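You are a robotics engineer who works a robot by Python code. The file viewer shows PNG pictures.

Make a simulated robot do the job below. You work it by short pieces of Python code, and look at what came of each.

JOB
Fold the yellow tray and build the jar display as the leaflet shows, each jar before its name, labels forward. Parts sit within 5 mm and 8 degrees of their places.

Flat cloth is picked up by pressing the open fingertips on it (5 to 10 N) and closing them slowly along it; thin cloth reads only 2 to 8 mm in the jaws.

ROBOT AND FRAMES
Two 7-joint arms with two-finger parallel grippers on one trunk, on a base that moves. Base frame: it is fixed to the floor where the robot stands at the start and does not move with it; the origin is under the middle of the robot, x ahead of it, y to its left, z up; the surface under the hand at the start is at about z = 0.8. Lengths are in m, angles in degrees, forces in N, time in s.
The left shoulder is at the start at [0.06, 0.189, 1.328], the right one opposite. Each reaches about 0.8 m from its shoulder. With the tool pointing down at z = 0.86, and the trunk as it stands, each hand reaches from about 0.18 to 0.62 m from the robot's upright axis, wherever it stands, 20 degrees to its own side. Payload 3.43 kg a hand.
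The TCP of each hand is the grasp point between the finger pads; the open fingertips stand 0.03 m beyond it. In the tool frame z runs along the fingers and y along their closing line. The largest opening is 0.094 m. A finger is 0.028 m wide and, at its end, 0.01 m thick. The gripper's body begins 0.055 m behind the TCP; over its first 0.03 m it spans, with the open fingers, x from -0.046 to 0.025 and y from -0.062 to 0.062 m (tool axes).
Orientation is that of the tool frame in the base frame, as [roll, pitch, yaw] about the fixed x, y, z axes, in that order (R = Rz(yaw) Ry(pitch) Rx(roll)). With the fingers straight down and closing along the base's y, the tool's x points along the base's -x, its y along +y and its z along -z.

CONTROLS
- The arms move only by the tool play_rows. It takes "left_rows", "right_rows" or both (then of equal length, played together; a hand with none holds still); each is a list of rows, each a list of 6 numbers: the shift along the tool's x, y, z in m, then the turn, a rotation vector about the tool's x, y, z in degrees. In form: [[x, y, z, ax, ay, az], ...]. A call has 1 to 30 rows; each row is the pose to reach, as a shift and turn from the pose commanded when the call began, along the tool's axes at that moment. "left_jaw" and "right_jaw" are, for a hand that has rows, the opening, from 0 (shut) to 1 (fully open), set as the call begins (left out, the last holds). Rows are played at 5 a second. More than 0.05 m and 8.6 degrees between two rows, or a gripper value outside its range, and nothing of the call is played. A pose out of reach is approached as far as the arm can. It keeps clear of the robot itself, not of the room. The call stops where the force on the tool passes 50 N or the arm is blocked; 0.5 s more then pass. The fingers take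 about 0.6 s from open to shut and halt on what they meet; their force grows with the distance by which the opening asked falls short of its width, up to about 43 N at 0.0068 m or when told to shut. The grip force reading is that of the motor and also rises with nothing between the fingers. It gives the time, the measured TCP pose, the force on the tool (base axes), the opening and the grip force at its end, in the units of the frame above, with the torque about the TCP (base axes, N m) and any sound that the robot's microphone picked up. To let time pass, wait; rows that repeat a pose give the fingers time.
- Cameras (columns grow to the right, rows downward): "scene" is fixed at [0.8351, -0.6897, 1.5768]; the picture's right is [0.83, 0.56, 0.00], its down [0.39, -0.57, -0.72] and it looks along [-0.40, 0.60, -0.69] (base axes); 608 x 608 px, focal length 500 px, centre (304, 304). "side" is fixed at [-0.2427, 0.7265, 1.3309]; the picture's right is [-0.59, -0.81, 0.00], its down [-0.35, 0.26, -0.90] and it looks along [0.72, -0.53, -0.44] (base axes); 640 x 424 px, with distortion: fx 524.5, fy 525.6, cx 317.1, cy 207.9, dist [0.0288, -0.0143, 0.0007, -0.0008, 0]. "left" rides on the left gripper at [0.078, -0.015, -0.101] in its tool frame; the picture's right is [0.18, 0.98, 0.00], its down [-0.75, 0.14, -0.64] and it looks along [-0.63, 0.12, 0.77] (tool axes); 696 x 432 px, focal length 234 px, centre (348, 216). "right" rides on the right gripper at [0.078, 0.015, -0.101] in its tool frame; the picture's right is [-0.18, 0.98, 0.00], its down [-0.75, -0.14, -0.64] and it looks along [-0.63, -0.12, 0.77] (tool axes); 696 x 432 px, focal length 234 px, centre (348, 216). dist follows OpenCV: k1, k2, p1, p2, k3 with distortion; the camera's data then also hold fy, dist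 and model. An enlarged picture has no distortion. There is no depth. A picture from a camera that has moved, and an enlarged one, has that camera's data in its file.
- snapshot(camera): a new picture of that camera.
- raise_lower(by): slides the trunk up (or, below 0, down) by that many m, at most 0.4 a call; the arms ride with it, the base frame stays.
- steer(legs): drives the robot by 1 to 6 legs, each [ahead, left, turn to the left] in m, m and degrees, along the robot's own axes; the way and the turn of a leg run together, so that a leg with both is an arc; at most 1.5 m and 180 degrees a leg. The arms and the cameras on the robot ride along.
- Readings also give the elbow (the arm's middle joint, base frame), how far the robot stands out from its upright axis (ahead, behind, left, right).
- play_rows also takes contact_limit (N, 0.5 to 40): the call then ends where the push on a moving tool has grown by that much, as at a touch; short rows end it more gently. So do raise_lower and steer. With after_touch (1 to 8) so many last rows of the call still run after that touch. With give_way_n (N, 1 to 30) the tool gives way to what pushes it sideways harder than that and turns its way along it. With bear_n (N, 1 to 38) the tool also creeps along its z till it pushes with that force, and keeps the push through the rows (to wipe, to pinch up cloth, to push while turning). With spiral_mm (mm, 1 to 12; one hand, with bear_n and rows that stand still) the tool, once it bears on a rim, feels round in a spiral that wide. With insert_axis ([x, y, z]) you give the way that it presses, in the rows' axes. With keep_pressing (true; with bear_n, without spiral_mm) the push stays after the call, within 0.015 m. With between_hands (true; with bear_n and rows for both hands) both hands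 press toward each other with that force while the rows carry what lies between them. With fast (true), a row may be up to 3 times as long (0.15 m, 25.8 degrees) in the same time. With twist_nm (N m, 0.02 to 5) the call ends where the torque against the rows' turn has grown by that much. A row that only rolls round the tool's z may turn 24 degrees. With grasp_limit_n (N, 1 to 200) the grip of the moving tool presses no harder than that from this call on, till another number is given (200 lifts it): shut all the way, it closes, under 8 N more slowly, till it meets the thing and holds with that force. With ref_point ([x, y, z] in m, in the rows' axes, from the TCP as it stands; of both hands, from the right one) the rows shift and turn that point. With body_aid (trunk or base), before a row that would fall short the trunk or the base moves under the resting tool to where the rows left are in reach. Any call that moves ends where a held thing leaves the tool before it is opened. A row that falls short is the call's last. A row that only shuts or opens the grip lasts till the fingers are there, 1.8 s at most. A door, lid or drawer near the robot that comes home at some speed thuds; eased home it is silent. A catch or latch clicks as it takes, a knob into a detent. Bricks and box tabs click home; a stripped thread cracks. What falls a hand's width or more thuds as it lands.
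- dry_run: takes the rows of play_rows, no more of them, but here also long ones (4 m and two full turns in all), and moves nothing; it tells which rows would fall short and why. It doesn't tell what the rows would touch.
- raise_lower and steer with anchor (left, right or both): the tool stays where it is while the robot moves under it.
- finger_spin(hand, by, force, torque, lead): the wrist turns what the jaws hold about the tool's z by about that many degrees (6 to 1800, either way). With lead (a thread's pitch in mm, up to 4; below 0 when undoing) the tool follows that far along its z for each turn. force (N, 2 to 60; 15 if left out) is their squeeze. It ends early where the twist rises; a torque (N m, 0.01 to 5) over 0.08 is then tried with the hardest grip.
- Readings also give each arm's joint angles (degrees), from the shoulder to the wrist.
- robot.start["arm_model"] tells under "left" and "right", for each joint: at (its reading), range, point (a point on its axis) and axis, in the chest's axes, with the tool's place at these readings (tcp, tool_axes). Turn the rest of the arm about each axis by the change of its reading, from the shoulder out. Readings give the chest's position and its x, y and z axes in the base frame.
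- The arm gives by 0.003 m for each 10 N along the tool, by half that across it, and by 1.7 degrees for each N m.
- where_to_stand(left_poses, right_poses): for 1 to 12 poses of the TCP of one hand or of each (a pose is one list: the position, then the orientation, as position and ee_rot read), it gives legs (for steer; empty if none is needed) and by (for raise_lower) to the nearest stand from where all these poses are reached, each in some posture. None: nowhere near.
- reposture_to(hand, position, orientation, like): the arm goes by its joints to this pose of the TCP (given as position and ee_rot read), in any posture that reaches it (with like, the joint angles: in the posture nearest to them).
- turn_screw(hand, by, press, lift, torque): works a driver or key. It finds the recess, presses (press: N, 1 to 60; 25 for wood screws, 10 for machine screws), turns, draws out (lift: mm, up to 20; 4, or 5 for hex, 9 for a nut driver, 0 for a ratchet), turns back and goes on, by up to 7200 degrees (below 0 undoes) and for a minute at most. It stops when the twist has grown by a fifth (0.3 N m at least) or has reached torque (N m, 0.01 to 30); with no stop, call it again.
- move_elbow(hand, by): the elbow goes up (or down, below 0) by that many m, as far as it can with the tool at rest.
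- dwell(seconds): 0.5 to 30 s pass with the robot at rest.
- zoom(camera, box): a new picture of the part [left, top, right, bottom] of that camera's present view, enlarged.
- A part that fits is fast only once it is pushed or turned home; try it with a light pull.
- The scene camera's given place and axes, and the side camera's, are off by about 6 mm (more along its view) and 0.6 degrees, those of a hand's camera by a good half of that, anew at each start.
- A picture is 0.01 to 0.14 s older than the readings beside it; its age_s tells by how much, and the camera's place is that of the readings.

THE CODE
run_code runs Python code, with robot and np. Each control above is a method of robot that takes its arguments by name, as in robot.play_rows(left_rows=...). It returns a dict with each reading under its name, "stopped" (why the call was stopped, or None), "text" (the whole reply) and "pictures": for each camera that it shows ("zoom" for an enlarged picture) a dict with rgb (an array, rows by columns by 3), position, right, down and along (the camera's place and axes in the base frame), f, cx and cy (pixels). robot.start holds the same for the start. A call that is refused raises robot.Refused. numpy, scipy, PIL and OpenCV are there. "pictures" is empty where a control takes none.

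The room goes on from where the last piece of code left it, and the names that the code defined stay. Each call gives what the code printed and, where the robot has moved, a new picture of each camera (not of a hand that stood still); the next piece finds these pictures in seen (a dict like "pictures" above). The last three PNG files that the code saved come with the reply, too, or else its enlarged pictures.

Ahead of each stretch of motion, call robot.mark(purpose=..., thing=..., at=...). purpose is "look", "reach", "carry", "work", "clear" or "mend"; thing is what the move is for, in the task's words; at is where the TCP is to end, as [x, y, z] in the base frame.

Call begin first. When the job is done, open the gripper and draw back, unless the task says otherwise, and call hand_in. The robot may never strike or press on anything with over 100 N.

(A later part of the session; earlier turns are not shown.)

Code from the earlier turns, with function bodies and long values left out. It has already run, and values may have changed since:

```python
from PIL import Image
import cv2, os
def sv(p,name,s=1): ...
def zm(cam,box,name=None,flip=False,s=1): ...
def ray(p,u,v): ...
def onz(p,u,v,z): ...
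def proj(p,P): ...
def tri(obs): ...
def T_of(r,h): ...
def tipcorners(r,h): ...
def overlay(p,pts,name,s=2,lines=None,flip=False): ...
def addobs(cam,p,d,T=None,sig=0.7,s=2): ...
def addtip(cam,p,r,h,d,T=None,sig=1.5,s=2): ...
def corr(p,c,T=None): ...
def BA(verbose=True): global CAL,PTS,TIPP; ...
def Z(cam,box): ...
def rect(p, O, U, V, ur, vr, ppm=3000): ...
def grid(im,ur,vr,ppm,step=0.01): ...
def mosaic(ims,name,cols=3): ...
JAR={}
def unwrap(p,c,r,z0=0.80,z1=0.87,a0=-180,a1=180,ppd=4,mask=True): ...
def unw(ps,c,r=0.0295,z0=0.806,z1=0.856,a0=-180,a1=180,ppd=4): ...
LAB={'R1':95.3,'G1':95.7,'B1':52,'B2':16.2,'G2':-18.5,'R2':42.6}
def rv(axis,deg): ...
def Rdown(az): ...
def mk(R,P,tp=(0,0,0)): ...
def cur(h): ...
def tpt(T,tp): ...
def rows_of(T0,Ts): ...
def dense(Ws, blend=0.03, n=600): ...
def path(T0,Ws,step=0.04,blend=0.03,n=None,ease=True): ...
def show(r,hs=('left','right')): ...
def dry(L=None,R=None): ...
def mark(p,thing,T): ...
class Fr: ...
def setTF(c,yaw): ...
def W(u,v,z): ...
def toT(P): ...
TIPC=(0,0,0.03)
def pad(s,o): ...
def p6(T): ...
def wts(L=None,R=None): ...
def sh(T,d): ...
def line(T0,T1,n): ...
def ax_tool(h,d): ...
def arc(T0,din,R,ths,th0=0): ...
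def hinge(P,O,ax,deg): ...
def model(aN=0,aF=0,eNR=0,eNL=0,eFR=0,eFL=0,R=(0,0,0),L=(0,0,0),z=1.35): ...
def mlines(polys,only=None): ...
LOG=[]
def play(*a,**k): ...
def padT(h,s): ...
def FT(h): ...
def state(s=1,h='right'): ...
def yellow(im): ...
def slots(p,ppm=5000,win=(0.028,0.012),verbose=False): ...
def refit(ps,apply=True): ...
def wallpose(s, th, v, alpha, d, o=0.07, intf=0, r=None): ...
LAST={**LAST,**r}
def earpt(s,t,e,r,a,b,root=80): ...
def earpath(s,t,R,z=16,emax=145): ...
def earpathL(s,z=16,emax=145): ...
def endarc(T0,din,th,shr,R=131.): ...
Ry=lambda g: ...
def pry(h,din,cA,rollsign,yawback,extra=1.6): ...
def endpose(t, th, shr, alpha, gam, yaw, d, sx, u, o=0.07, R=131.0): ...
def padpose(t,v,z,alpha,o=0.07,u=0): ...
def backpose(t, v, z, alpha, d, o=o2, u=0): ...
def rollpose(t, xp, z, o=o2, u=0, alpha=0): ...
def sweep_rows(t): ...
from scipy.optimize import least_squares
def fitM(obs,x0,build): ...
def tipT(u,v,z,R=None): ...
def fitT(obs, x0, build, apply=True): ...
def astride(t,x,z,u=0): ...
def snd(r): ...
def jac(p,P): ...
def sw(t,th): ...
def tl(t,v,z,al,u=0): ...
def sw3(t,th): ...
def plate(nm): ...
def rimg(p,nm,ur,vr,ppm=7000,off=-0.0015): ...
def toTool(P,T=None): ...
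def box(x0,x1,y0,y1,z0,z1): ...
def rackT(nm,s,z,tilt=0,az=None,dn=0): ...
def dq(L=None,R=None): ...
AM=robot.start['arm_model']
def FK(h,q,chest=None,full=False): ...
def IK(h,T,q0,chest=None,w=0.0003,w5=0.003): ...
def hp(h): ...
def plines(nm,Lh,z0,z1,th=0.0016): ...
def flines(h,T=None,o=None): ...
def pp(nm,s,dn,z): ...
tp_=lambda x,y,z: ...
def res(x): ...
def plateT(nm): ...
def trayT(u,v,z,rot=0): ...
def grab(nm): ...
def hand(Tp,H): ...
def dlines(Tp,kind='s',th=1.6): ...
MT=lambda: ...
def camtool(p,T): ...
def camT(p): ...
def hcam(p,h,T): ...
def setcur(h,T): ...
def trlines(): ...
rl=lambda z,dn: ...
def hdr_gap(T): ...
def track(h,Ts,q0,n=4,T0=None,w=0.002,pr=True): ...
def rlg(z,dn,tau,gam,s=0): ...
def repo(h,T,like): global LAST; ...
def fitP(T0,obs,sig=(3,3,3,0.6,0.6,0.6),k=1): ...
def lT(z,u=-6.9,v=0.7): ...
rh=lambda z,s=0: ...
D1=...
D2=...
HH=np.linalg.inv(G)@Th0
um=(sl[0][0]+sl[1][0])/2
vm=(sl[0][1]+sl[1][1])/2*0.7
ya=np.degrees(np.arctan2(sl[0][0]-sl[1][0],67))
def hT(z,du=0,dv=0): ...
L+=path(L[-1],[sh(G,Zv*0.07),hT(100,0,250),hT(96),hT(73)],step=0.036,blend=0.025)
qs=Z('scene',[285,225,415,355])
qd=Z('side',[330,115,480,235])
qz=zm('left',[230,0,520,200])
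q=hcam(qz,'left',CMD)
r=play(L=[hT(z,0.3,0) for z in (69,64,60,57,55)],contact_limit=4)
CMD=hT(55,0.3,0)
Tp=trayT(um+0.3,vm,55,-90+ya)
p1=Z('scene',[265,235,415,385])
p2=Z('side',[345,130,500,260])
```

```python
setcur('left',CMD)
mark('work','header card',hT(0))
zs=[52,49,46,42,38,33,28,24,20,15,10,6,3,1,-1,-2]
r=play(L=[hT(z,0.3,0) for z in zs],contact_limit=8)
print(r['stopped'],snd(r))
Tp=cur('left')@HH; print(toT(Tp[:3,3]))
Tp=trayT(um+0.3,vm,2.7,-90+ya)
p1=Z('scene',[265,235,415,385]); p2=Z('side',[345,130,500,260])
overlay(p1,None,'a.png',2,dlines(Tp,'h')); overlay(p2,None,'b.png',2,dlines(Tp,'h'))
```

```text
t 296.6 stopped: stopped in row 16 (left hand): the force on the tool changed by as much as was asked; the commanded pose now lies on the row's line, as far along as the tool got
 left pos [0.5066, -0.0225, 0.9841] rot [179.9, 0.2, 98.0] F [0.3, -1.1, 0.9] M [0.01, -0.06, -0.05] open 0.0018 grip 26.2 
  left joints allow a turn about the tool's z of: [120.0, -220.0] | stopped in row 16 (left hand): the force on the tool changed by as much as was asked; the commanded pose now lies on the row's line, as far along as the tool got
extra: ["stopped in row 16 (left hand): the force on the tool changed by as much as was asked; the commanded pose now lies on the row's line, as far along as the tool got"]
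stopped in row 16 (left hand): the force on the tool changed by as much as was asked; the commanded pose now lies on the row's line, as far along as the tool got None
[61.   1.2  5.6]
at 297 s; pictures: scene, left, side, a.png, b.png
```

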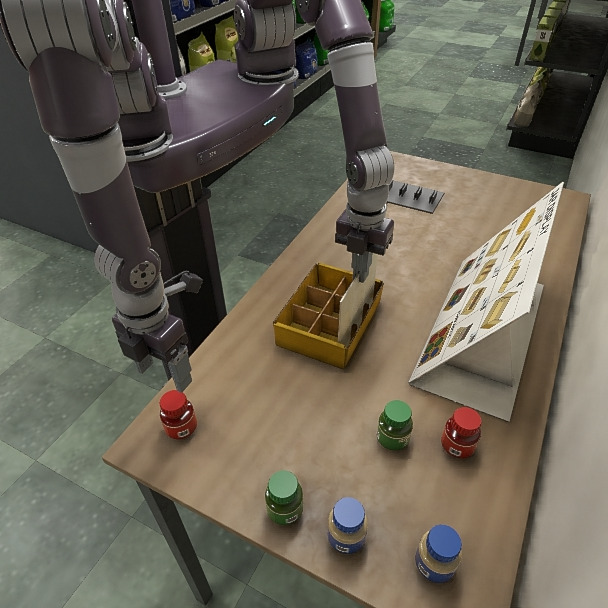

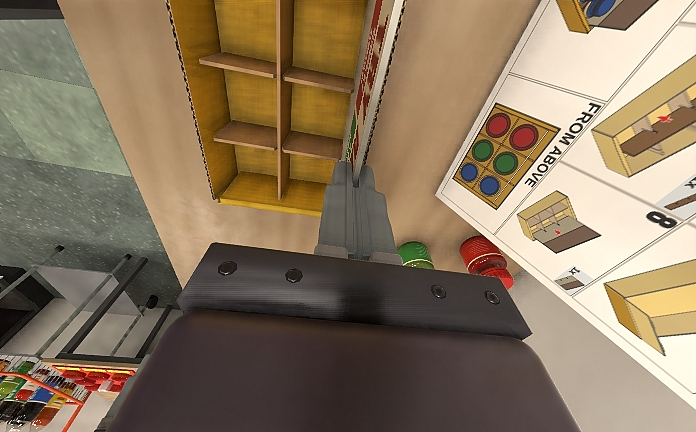

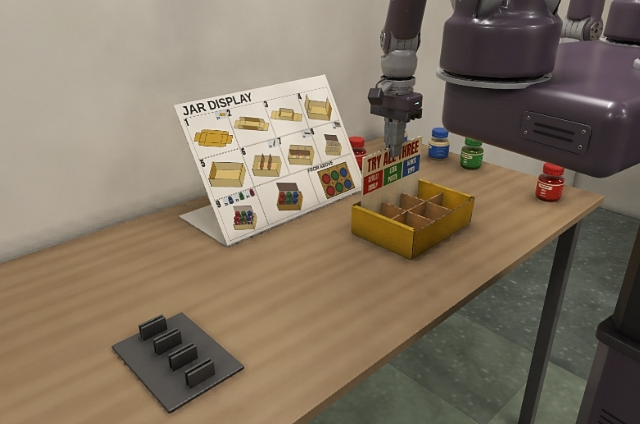

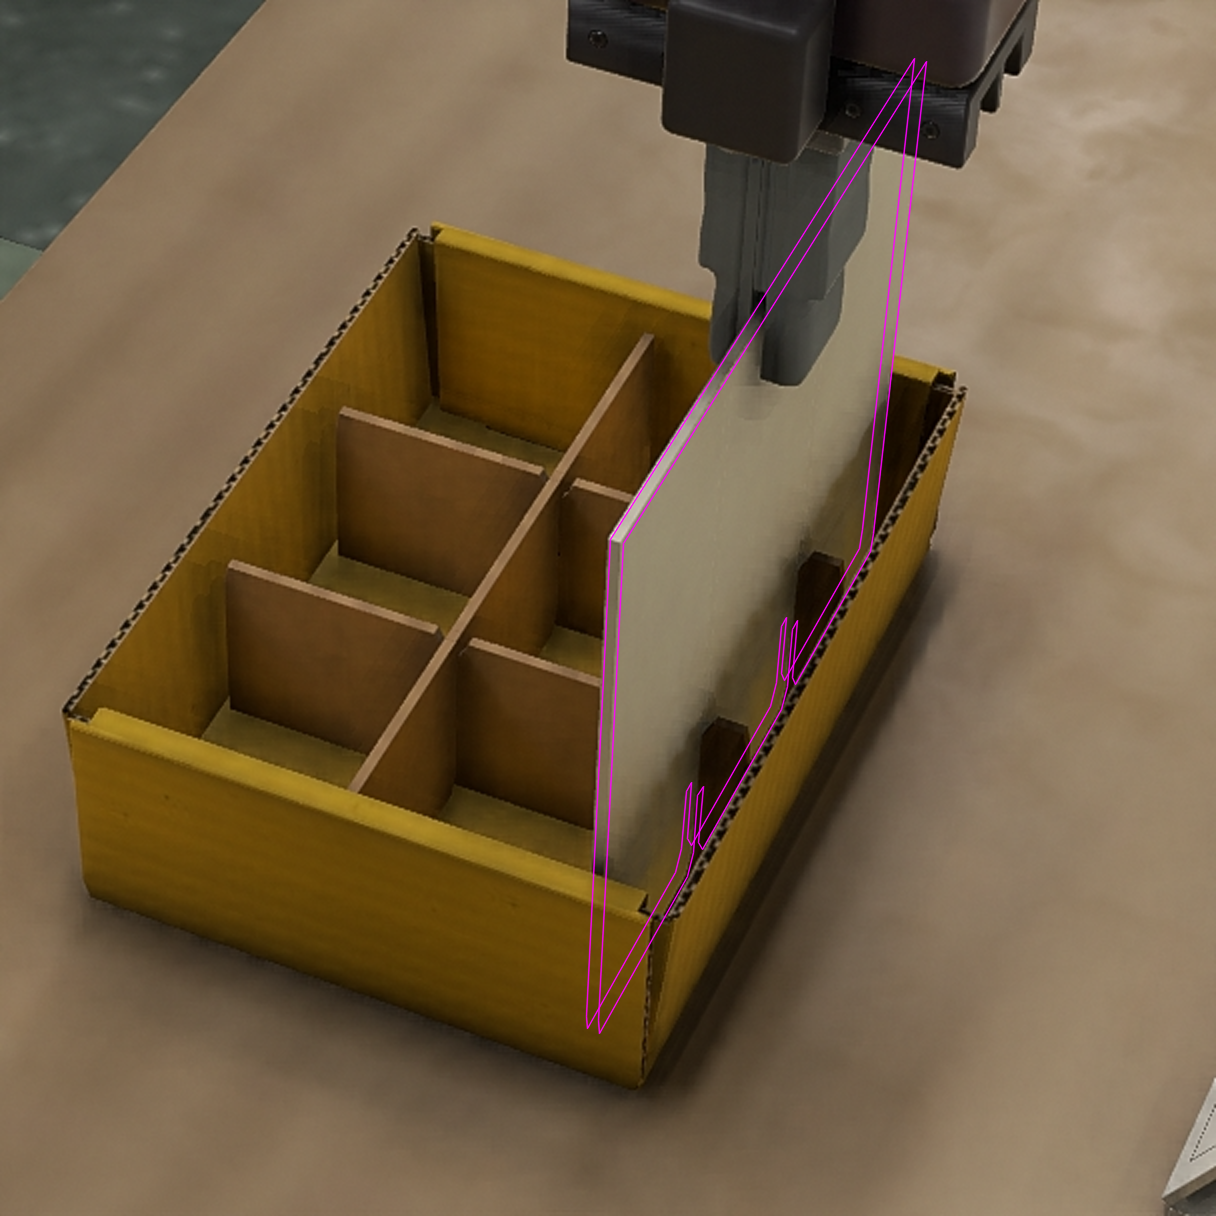

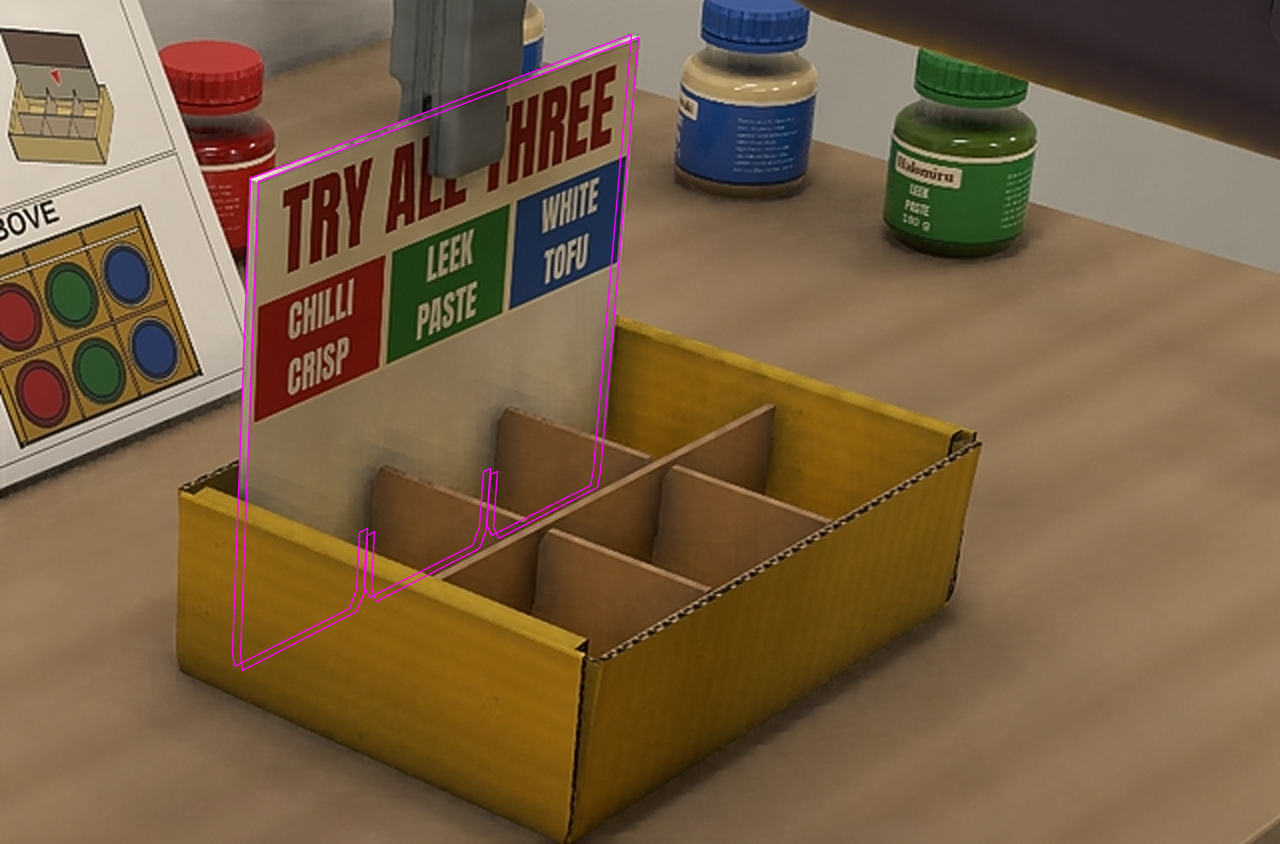

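```python
Tp=trayT(um+0.3,vm,2.7,-90+ya)
p1=Z('scene',[320,280,380,340]); p2=Z('side',[355,140,435,193]); p3=Z('side',[355,185,435,238])
overlay(p1,None,'a.png',2,dlines(Tp,'h')); overlay(p2,None,'b.png',2,dlines(Tp,'h')); overlay(p3,None,'c.png',2,dlines(Tp,'h'))
for l in LOG[-14:]:
    print(l.get('time'), l.get('left_position'), str(l.get('stopped'))[:40], l.get('left_force'))
print(LOG[-1].keys())
```

```text
None [0.3787, 0.5375, 0.8752] None None
None [0.3336, 0.5058, 0.9177] None None
None [0.3878, 0.5379, 0.8744] None None
None [0.3876, 0.5387, 0.8744] None None
None [0.3878, 0.5384, 0.8881] None None
None [0.4395, -0.0356, 0.9414] None None
None [0.4396, -0.0342, 0.9201] None None
None [0.4414, -0.0343, 0.8724] stopped in row 14 (left hand): the force None
None [0.4415, -0.0353, 0.8704] None None
None [0.4337, 0.5471, 0.9863] None None
None [0.4342, 0.5469, 0.9865] None None
None [0.5047, -0.0206, 1.053] None None
None [0.506, -0.021, 1.0348] None None
None [0.5066, -0.0225, 0.9841] stopped in row 16 (left hand): the force None
dict_keys(['stopped', 'text', 't', 'left_position', 'left_ee_rot', 'left_wrist_force', 'left_ft_torque', 'left_opening', 'left_finger_force', 'left_joint angles', 'left_elbow', 'right_position', 'right_ee_rot', 'right_wrist_force', 'right_ft_torque', 'right_opening', 'right_finger_force', 'right_joint angles', 'right_elbow', "left joints allow a turn about the tool's z of", 'trunk travel left (down, up)', 'robot x, y, heading', 'stands out', 'chest position', 'chest axes', 'stopped in row 16 (left hand)'])
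at 297 s; pictures: a.png, b.png, c.png
```

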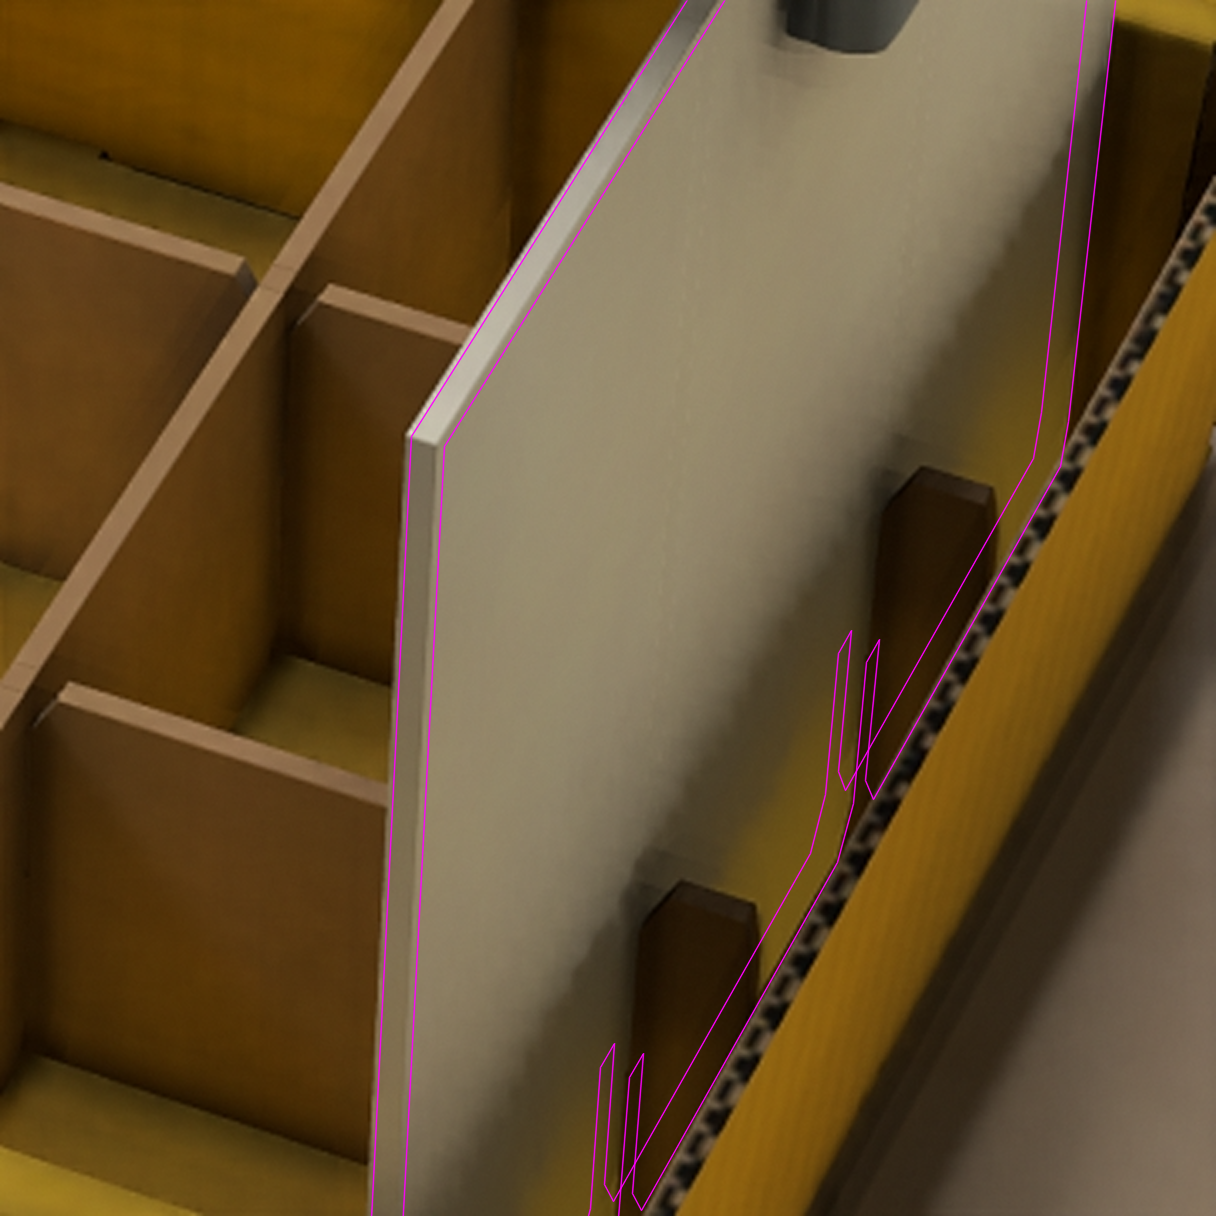

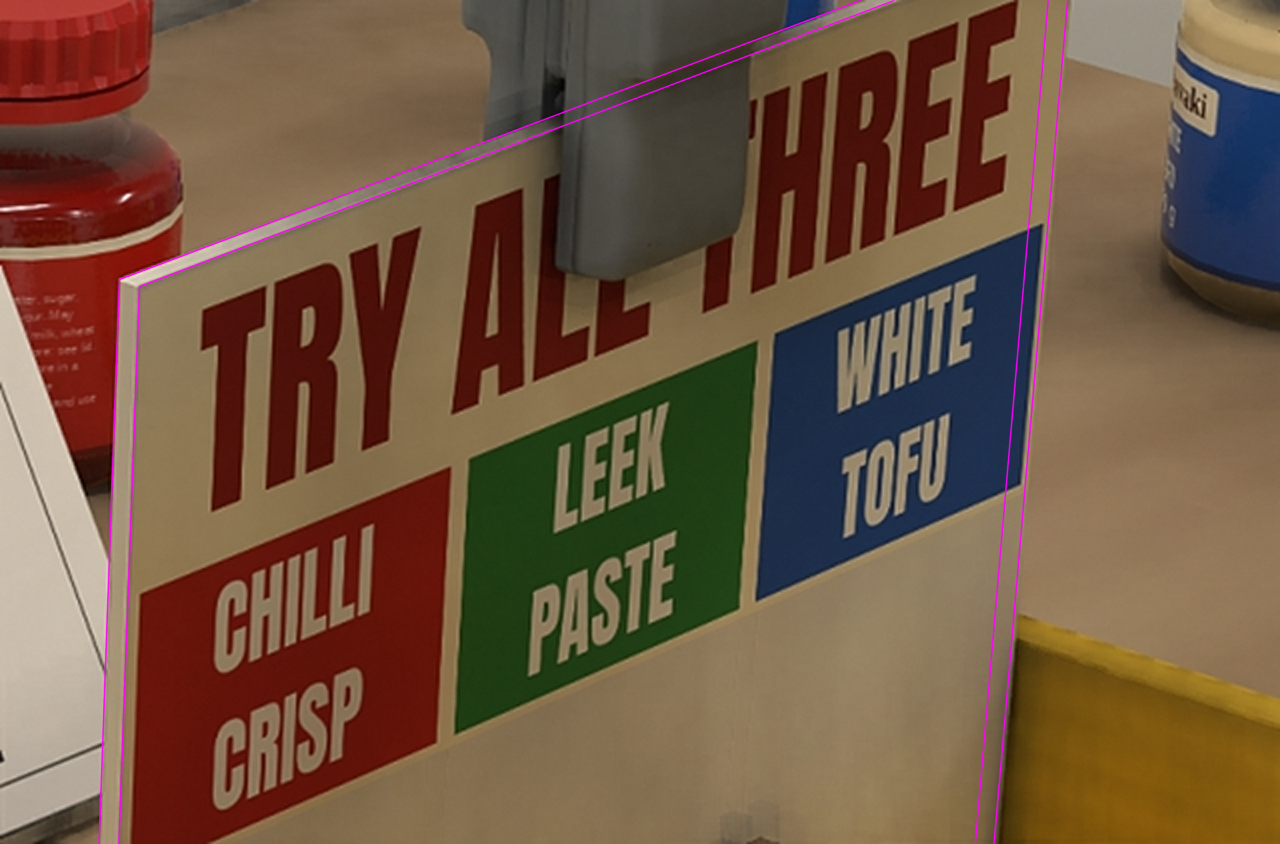

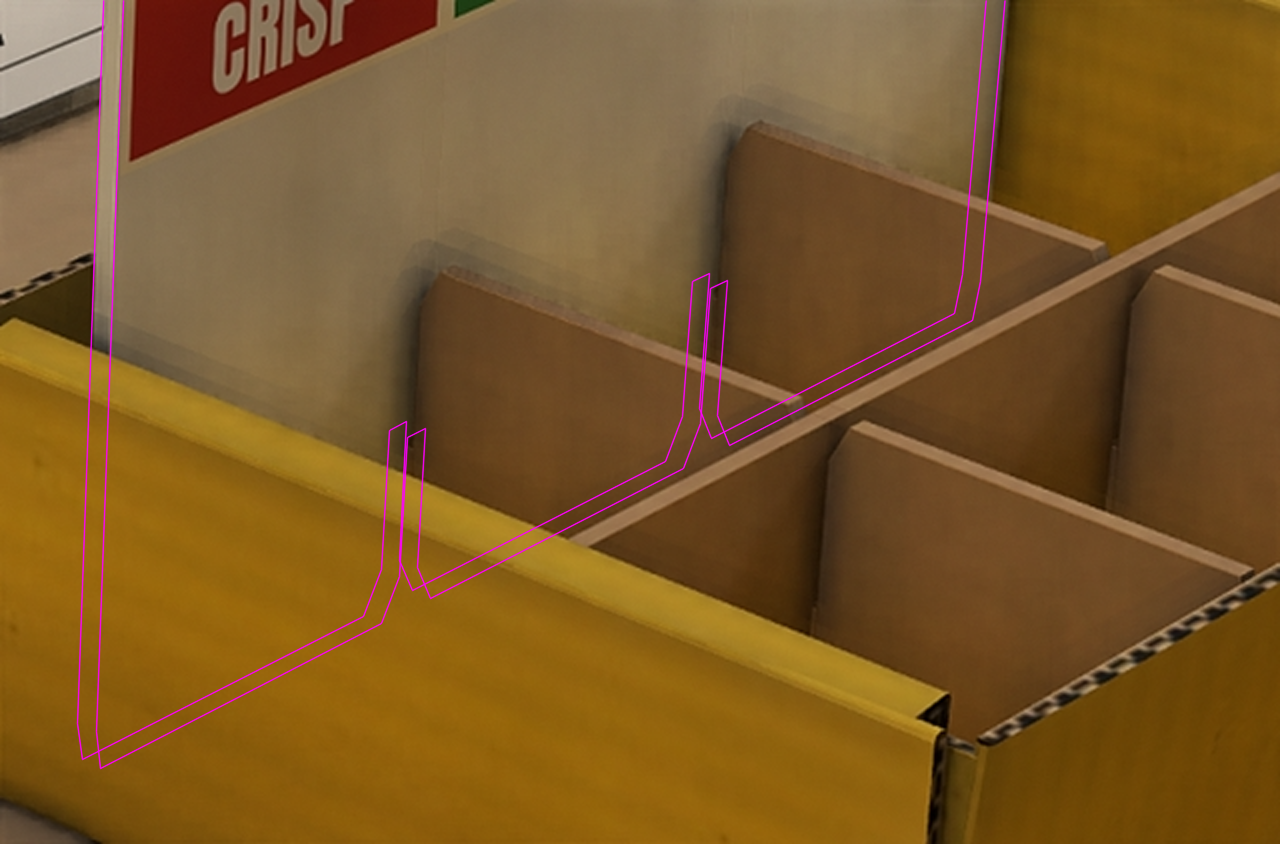

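```python
print(JAR,LAB)
def circ(c,r,z,n=36):
    P=[np.array([c[0]+r*np.cos(a),c[1]+r*np.sin(a),z]) for a in np.linspace(0,2*np.pi,n+1)]
    return [(P[i],P[i+1]) for i in range(n)]
def jl(c,z0=0.8): return circ(c,0.023,z0+0.085)+circ(c,0.0295,z0+0.003)+circ(c,0.0295,z0+0.05)
L=sum([jl(JAR[k]) for k in JAR],[])
p1=Z('scene',[140,375,220,455]); p2=Z('scene',[250,455,380,585]); p3=Z('scene',[365,385,495,515])
overlay(p1,None,'a.png',1.5,L); overlay(p2,None,'b.png',2,L); overlay(p3,None,'c.png',2,L)
print(LAST['trunk travel left (down, up)'],LAST['stands out'],LAST['robot x, y, heading'],LAST['chest position'],LAST['left_joint angles'],LAST['right_joint angles'])
print(AM['right']['range'])
```

```text
{'R1': array([ 0.3626, -0.4061,  0.8847]), 'G1': array([ 0.6071, -0.4241,  0.8851]), 'B1': array([ 0.7103, -0.4059,  0.8857]), 'B2': array([ 0.8381, -0.367 ,  0.8853]), 'G2': array([ 0.6918, -0.2135,  0.8861]), 'R2': array([ 0.792 , -0.1645,  0.8861])} {'R1': 95.3, 'G1': 95.7, 'B1': 52, 'B2': 16.2, 'G2': -18.5, 'R2': 42.6}
[-0.886, 0.104] [0.48, 0.235, 0.276, 0.472] [0.0814, -0.0024, -0.1] [0.0814, -0.0019, 1.3127] [-29.7, 40.7, 44.2, 67.8, 0.3, 26.9, -52.4] [44.2, 50.9, 10.2, 119.0, 55.1, -0.1, -14.9]
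[[-129.0, 129.0], [-18.0, 155.0], [-26.0, 95.0], [2.0, 147.0], [-164.0, 164.0], [-115.0, 55.0], [-172.0, 172.0]]
at 297 s; pictures: a.png, b.png, c.png
```

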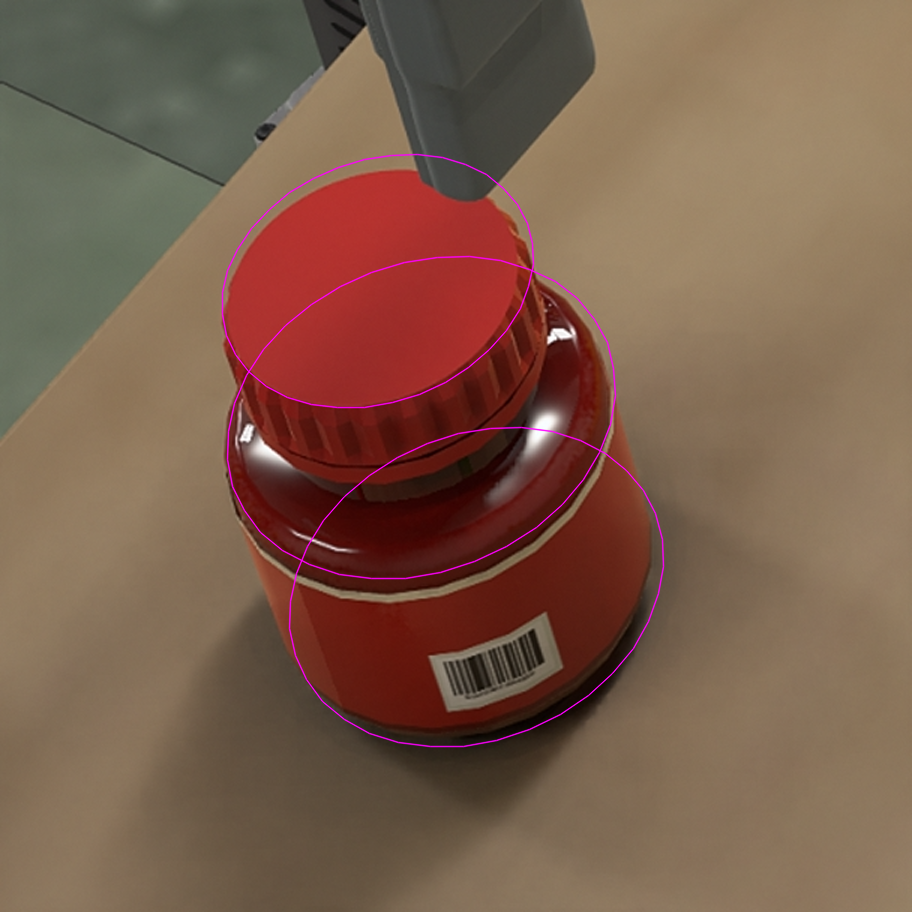

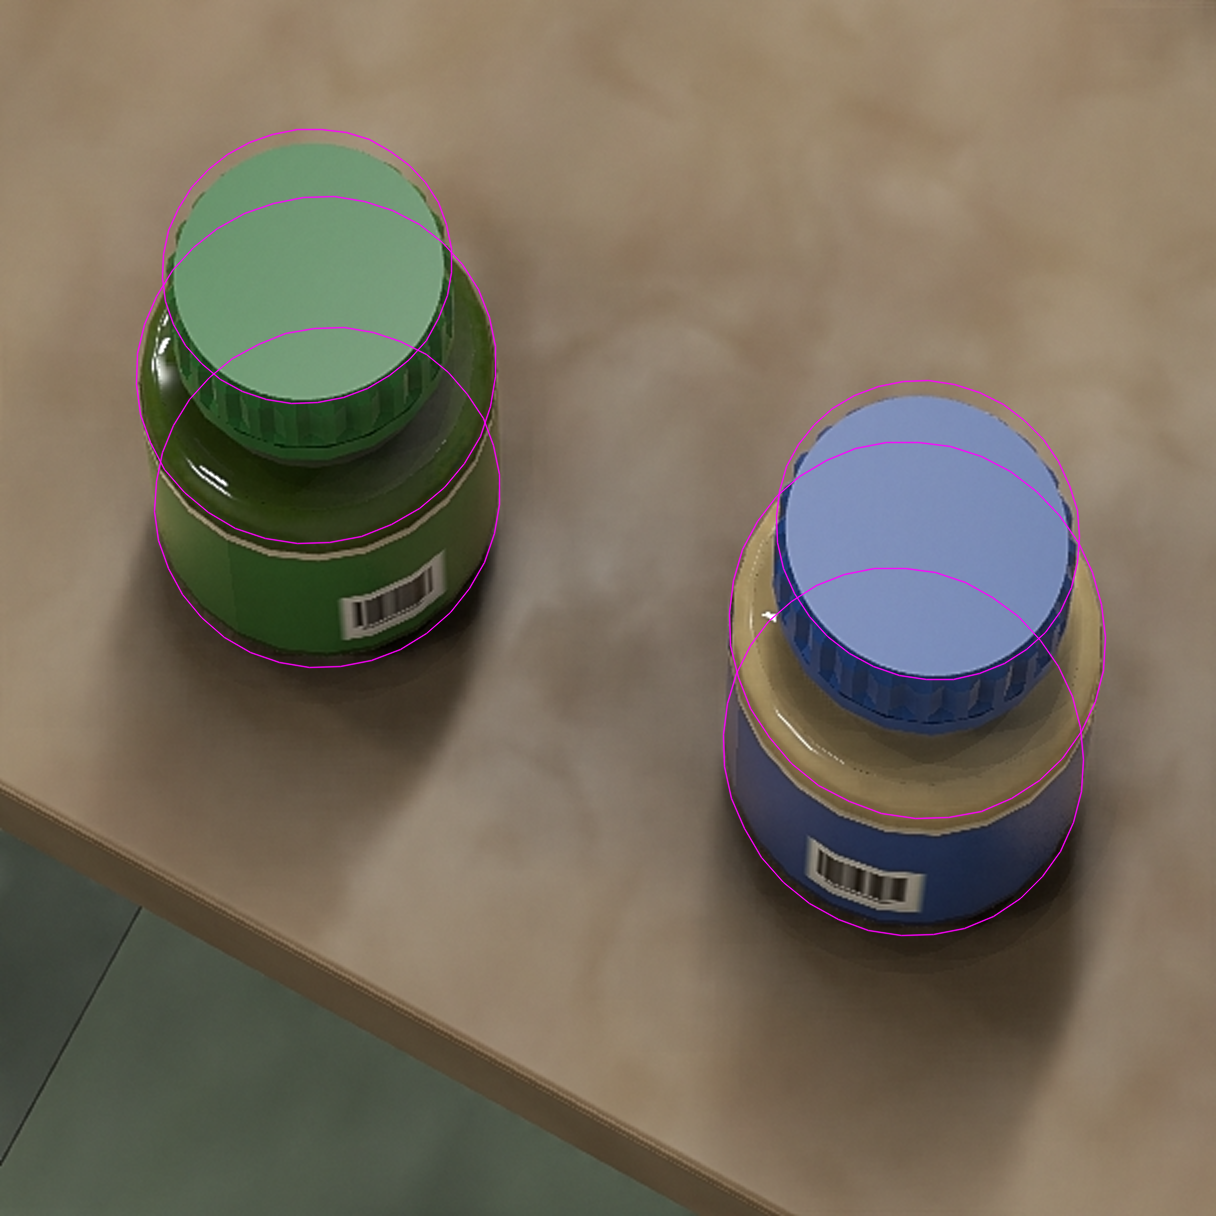

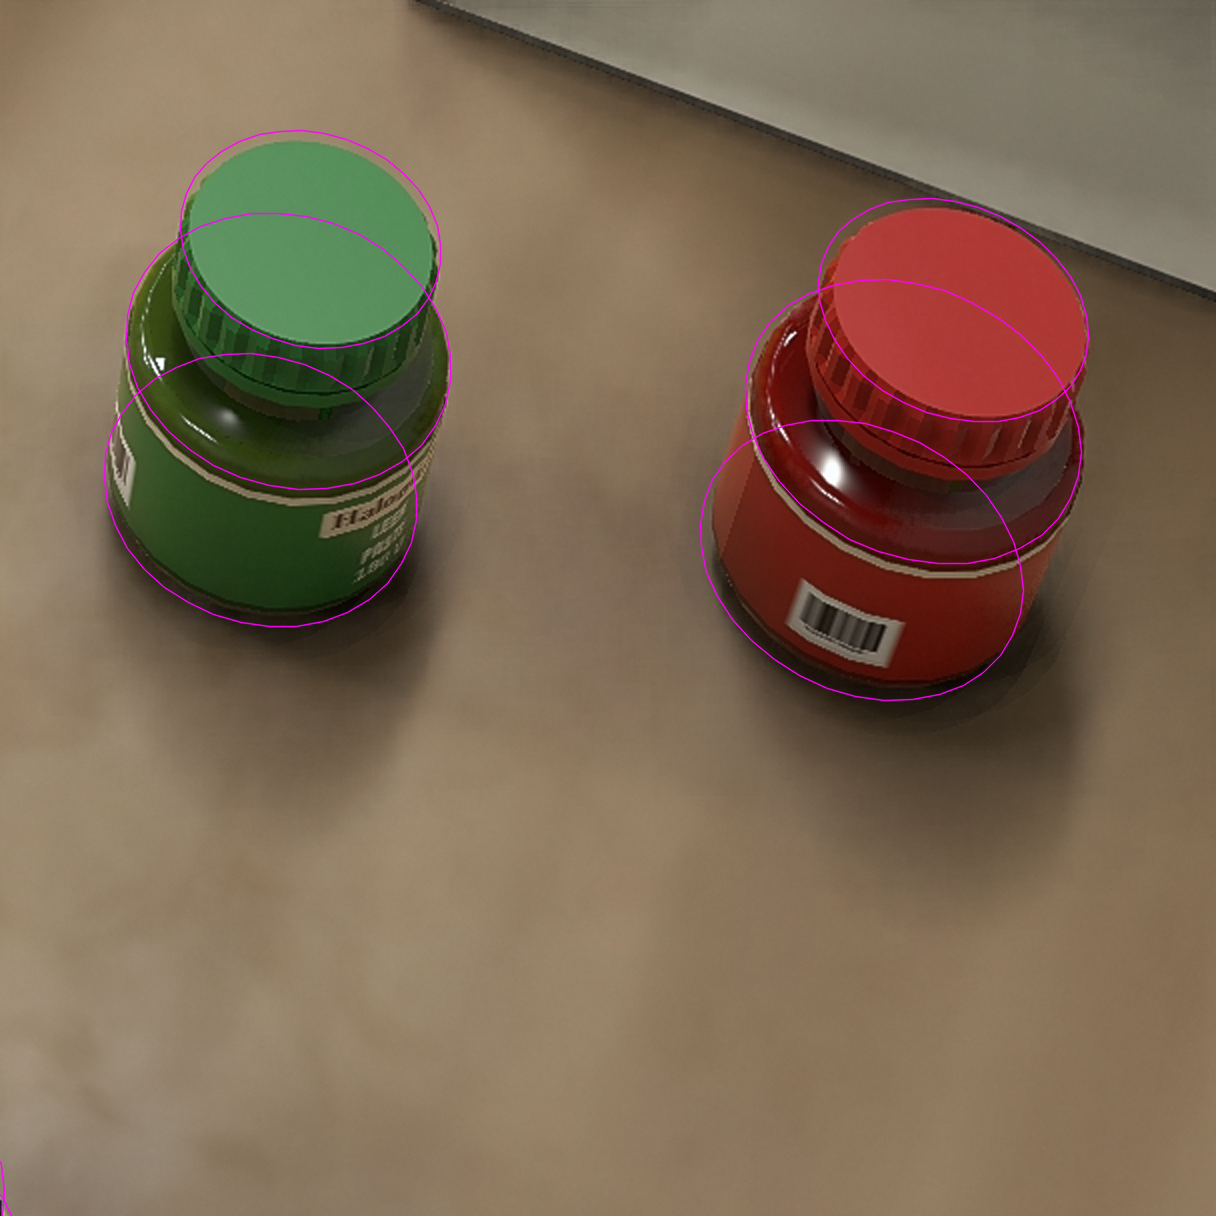

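```python
def lidfit(c,cam='scene',z=0.885,p=None):
    p0=corr(robot.snapshot(camera=cam)['pictures'][cam],CAL[cam]) if p is None else p
    u,v=proj(p0,np.array([[c[0],c[1],z]]))[0]
    h=40
    box=[int(u-h),int(v-h),int(u+h),int(v+h)]
    if box[3]>608: box[1]-=box[3]-608; box[3]=608
    q=Z(cam,box)
    im=cv2.GaussianBlur(q['rgb'],(0,0),1).astype(np.float32)
    # sample radial profiles on plane z
    from scipy.ndimage import map_coordinates
    pts=[]
    rs=np.arange(0.016,0.028,0.0001)
    for a in np.radians(np.arange(0,360,6)):
        P=np.c_[c[0]+rs*np.cos(a),c[1]+rs*np.sin(a),np.full(len(rs),z)]
        uv=proj(q,P)
        pr=np.stack([map_coordinates(im[...,k],[uv[:,1]-0.5,uv[:,0]-0.5],order=1) for k in range(3)],1)
        d=np.linalg.norm(pr-pr[:8].mean(0),axis=1)
        i=np.argmax(d>22)
        if d[i]>22: pts.append(P[i,:2])
    pts=np.array(pts)
    s=least_squares(lambda x:(np.linalg.norm(pts-x[:2],axis=1)-x[2])*1000,[c[0],c[1],0.0215],loss='soft_l1',f_scale=0.2)
    return s.x,q,np.median(np.abs(s.fun))
JQ={}; J2={}
for k in JAR:
    x,q,e=lidfit(JAR[k]); JQ[k]=q; J2[k]=np.array([x[0],x[1],0.885]); print(k,x.round(4),e.round(2),((x[:2]-JAR[k][:2])*1000).round(1))
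ps=corr(robot.snapshot(camera='side')['pictures']['side'],CAL['side'])
L=sum([circ(J2[k],0.0215,0.885)+circ(J2[k],0.0295,0.803) for k in J2],[])
s1=Z('side',[415,115,495,175]); s2=Z('side',[510,155,590,208]); s3=Z('side',[330,125,410,178])
overlay(s1,None,'a.png',2,L); overlay(s2,None,'b.png',1.5,L)
ims=[unw([JQ[k]]+({'R1':[s2],'G1':[s1],'B1':[s1]}.get(k,[])),J2[k]) for k in J2]
Image.fromarray(np.vstack(ims)).save('c.png'); print([i.shape for i in ims])
```

```text
R1 [ 0.363  -0.4076  0.0214] 0.08 [ 0.5 -1.5]
G1 [ 0.6077 -0.4246  0.0214] 0.03 [ 0.7 -0.6]
B1 [ 0.7107 -0.4067  0.0213] 0.03 [ 0.3 -0.9]
B2 [ 0.8388 -0.3681  0.0214] 0.06 [ 0.6 -1.1]
G2 [ 0.6921 -0.2141  0.0213] 0.04 [ 0.3 -0.6]
R2 [ 0.793  -0.1645  0.0214] 0.05 [ 1. -0.]
[(389, 1440, 3), (389, 1440, 3), (389, 1440, 3), (389, 1440, 3), (389, 1440, 3), (389, 1440, 3)]
at 297 s; pictures: a.png, b.png
```

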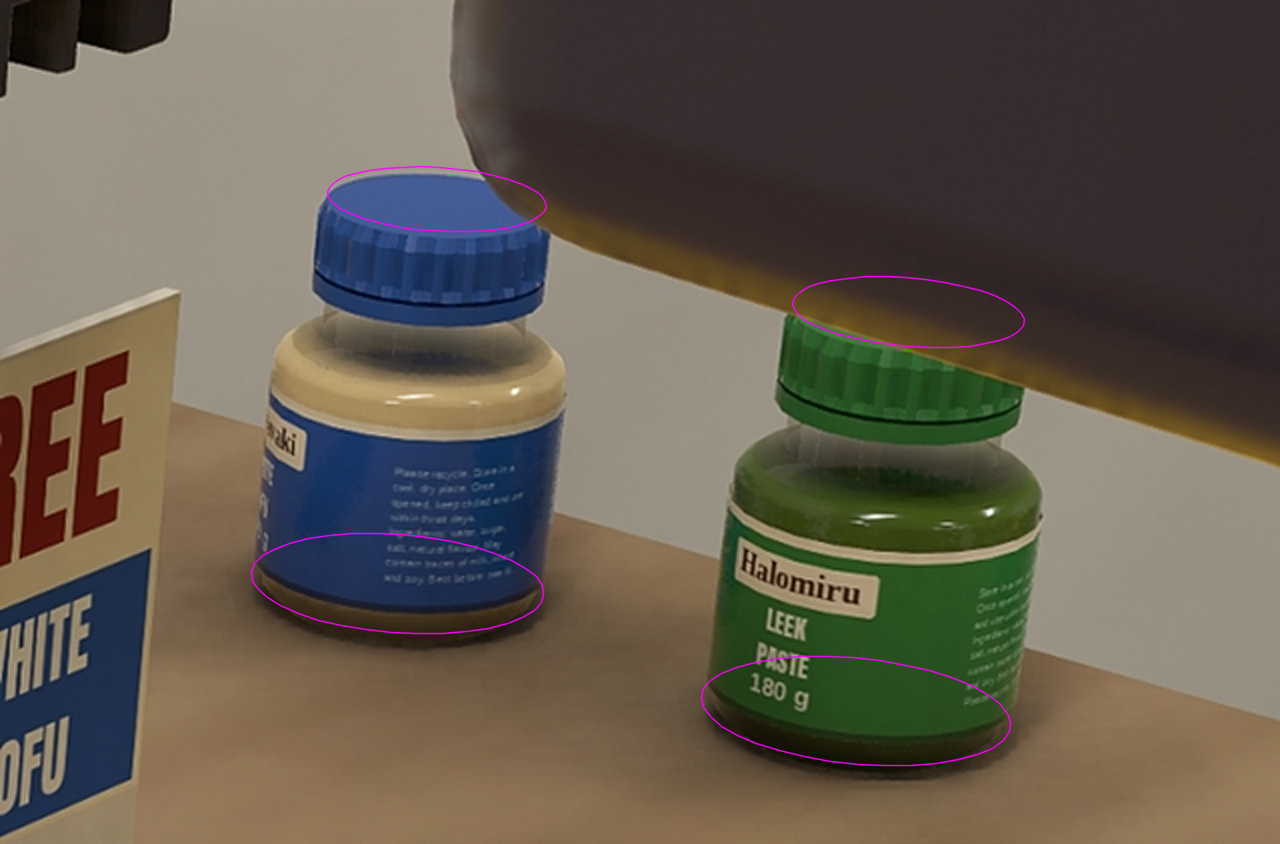

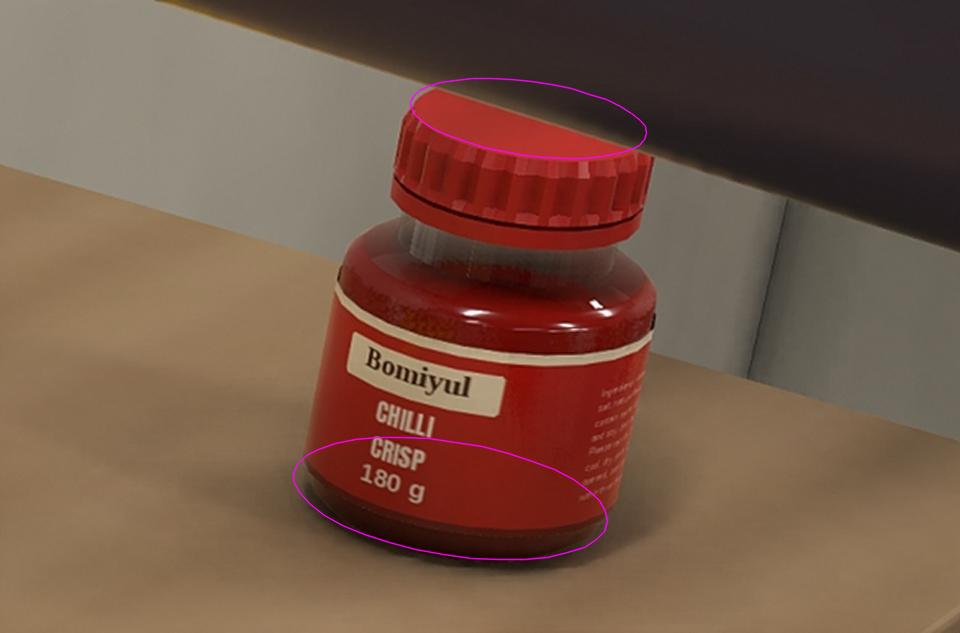

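```python
for k in JAR:
    x,q,e=lidfit(JAR[k],z=0.8843); JQ[k]=q; J2[k]=np.array([x[0],x[1],0.8843]); print(k,x.round(4))
ims=[unw([JQ[k]]+({'R1':[s2],'G1':[s1],'B1':[s1]}.get(k,[])),J2[k],r=0.0293) for k in J2]
ims=[cv2.resize(i,(1440,240)) for i in ims]
Image.fromarray(np.vstack(ims[:3])).save('a.png'); Image.fromarray(np.vstack(ims[3:])).save('b.png')
```

```text
R1 [ 0.3626 -0.4073  0.0214]
G1 [ 0.6075 -0.4244  0.0214]
B1 [ 0.7105 -0.4065  0.0213]
B2 [ 0.8388 -0.3678  0.0214]
G2 [ 0.692  -0.2137  0.0213]
R2 [ 0.793  -0.164   0.0214]
at 297 s; pictures: a.png, b.png
```

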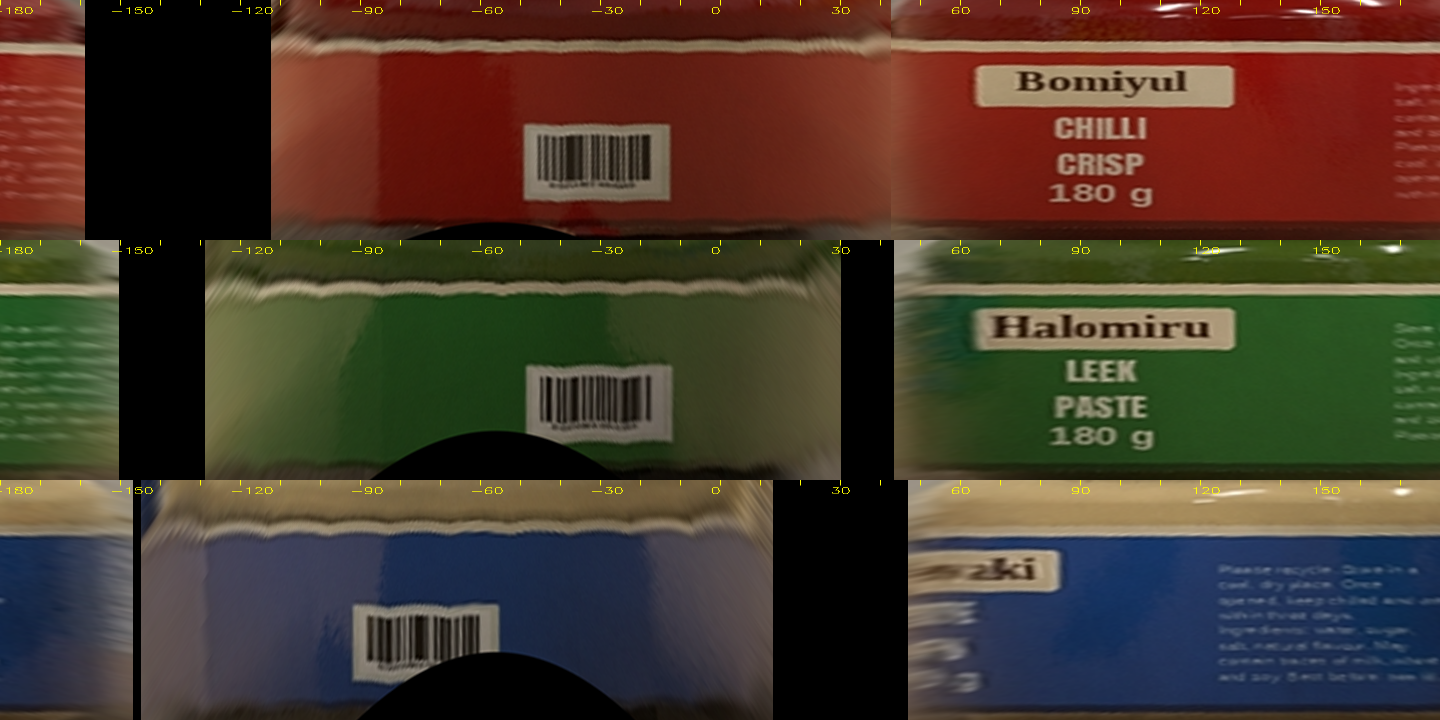

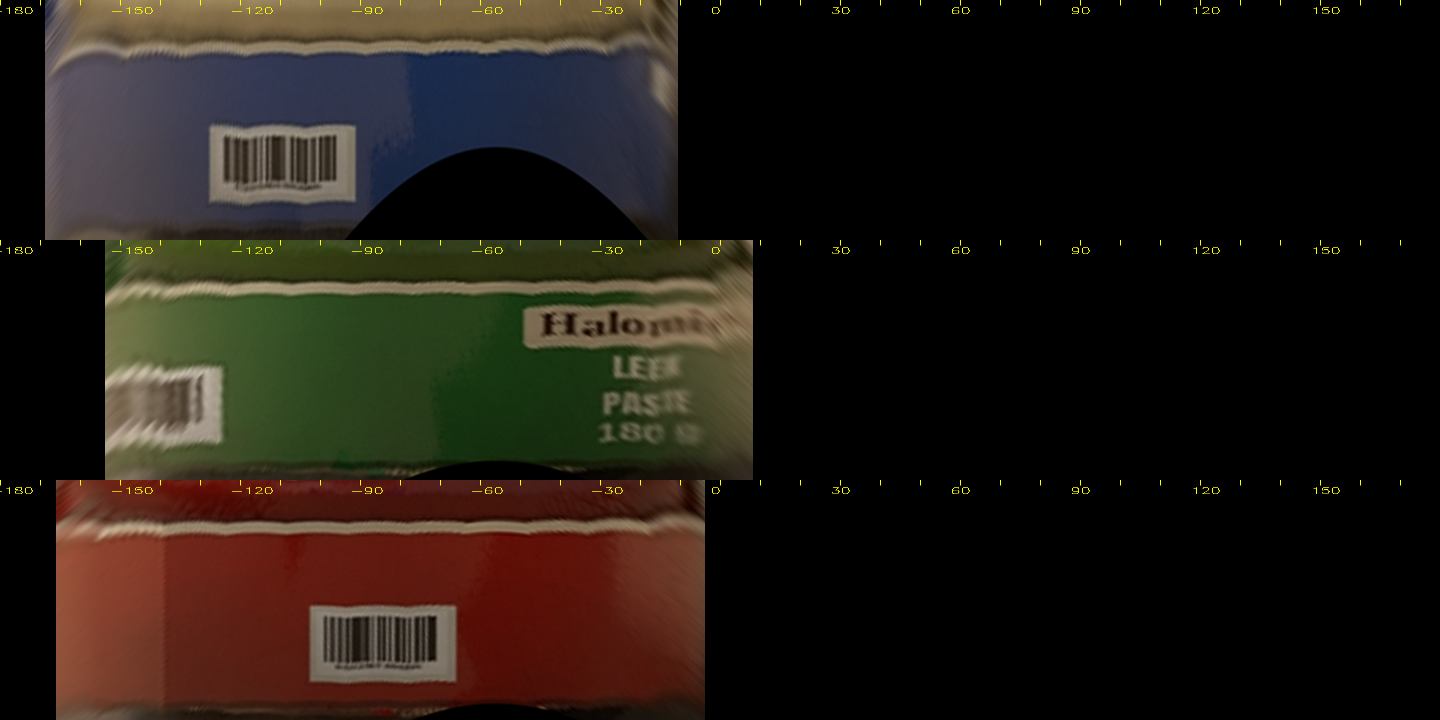

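```python
JAR=J2; LAB={'R1':95.3,'G1':95.7,'B1':52.5,'B2':16.6,'G2':-17.3,'R2':41.8}
m=AM['right']
for a,p,ax in zip(m['at'],m['point'],m['axis']): print(a,np.round(p,3),np.round(ax,2))
print(m['tcp'],m['tool_axes'])
T,pts=FK('right',LAST['right_joint angles'],full=True); print(np.round(pts,3),T[:3,3].round(3))
print(TIPC)
```

```text
42.05 [ 0.059 -0.189 -0.1  ] [ 0.  0. -1.]
23.68 [ 0.059 -0.189  0.   ] [0.67 0.74 0.  ]
27.61 [ 0.106 -0.232  0.146] [0.67 0.74 0.  ]
103.18 [ 0.214 -0.329  0.218] [0.67 0.74 0.  ]
-0.02 [ 0.265 -0.375  0.155] [ 0.32 -0.29 -0.9 ]
25.49 [ 0.324 -0.428 -0.011] [0.67 0.74 0.  ]
-42.04 [ 0.324 -0.428 -0.081] [ 0. -0. -1.]
[0.3244, -0.4284, -0.2159] [[-1.0, -0.0002, -0.0012], [-0.0002, 1.0, -0.0004], [0.0012, -0.0004, -1.0]]
[[ 0.14  -0.191  1.213]
 [ 0.14  -0.191  1.313]
 [ 0.228 -0.277  1.413]
 [ 0.34  -0.386  1.459]
 [ 0.365 -0.41   1.372]
 [ 0.364 -0.409  1.188]
 [ 0.364 -0.409  1.118]] [ 0.364 -0.409  0.983]
(0, 0, 0.03)
at 297 s; pictures: none, as the robot has not moved
```

```python
setcur('left',hT(5,0.3,0)); T0=cur('left')
Tup=mk(T0[:3,:3],T0[:3,3]+[0,0,0.05]); Tpk=mk(Rdown(135),[0.44,0.40,1.04])
mark('clear','header card',Tpk)
r=play(L=[T0],lj=0.024)
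setcur('left',T0)
rows=path(T0,[Tup,Tpk],step=0.04,blend=0.015)
print(len(rows),dq(L=rows))
r=play(L=rows); print(LAST['left_joint angles'],snd(r))
Tp=trayT(um+0.3,vm,2.7,-90+ya)
p1=Z('scene',[265,235,415,385]); p2=Z('side',[345,130,500,260])
overlay(p1,None,'a.png',2,dlines(Tp,'h')); overlay(p2,None,'b.png',2,dlines(Tp,'h'))
```

```text
t 297.2 stopped: None
 left pos [0.5057, -0.022, 0.9835] rot [179.9, 0.1, 98.0] F [-0.3, -0.4, -0.4] M [-0.03, -0.02, -0.02] open 0.024 grip 0.0 
  left joints allow a turn about the tool's z of: [120.0, -220.0]
14 every row is in reach
t 300.6 stopped: None
 left pos [0.4397, 0.4036, 1.0362] rot [179.8, 0.1, 135.0] F [-0.4, -0.2, 0.3] M [-0.03, 0.02, 0.01] open 0.024 grip 0.0 
  left joints allow a turn about the tool's z of: [90.0, -250.0]
extra: []
[35.8, 23.8, 47.9, 84.4, 0.4, 23.7, -81.2] None
at 301 s; pictures: scene, left, side, a.png, b.png
```

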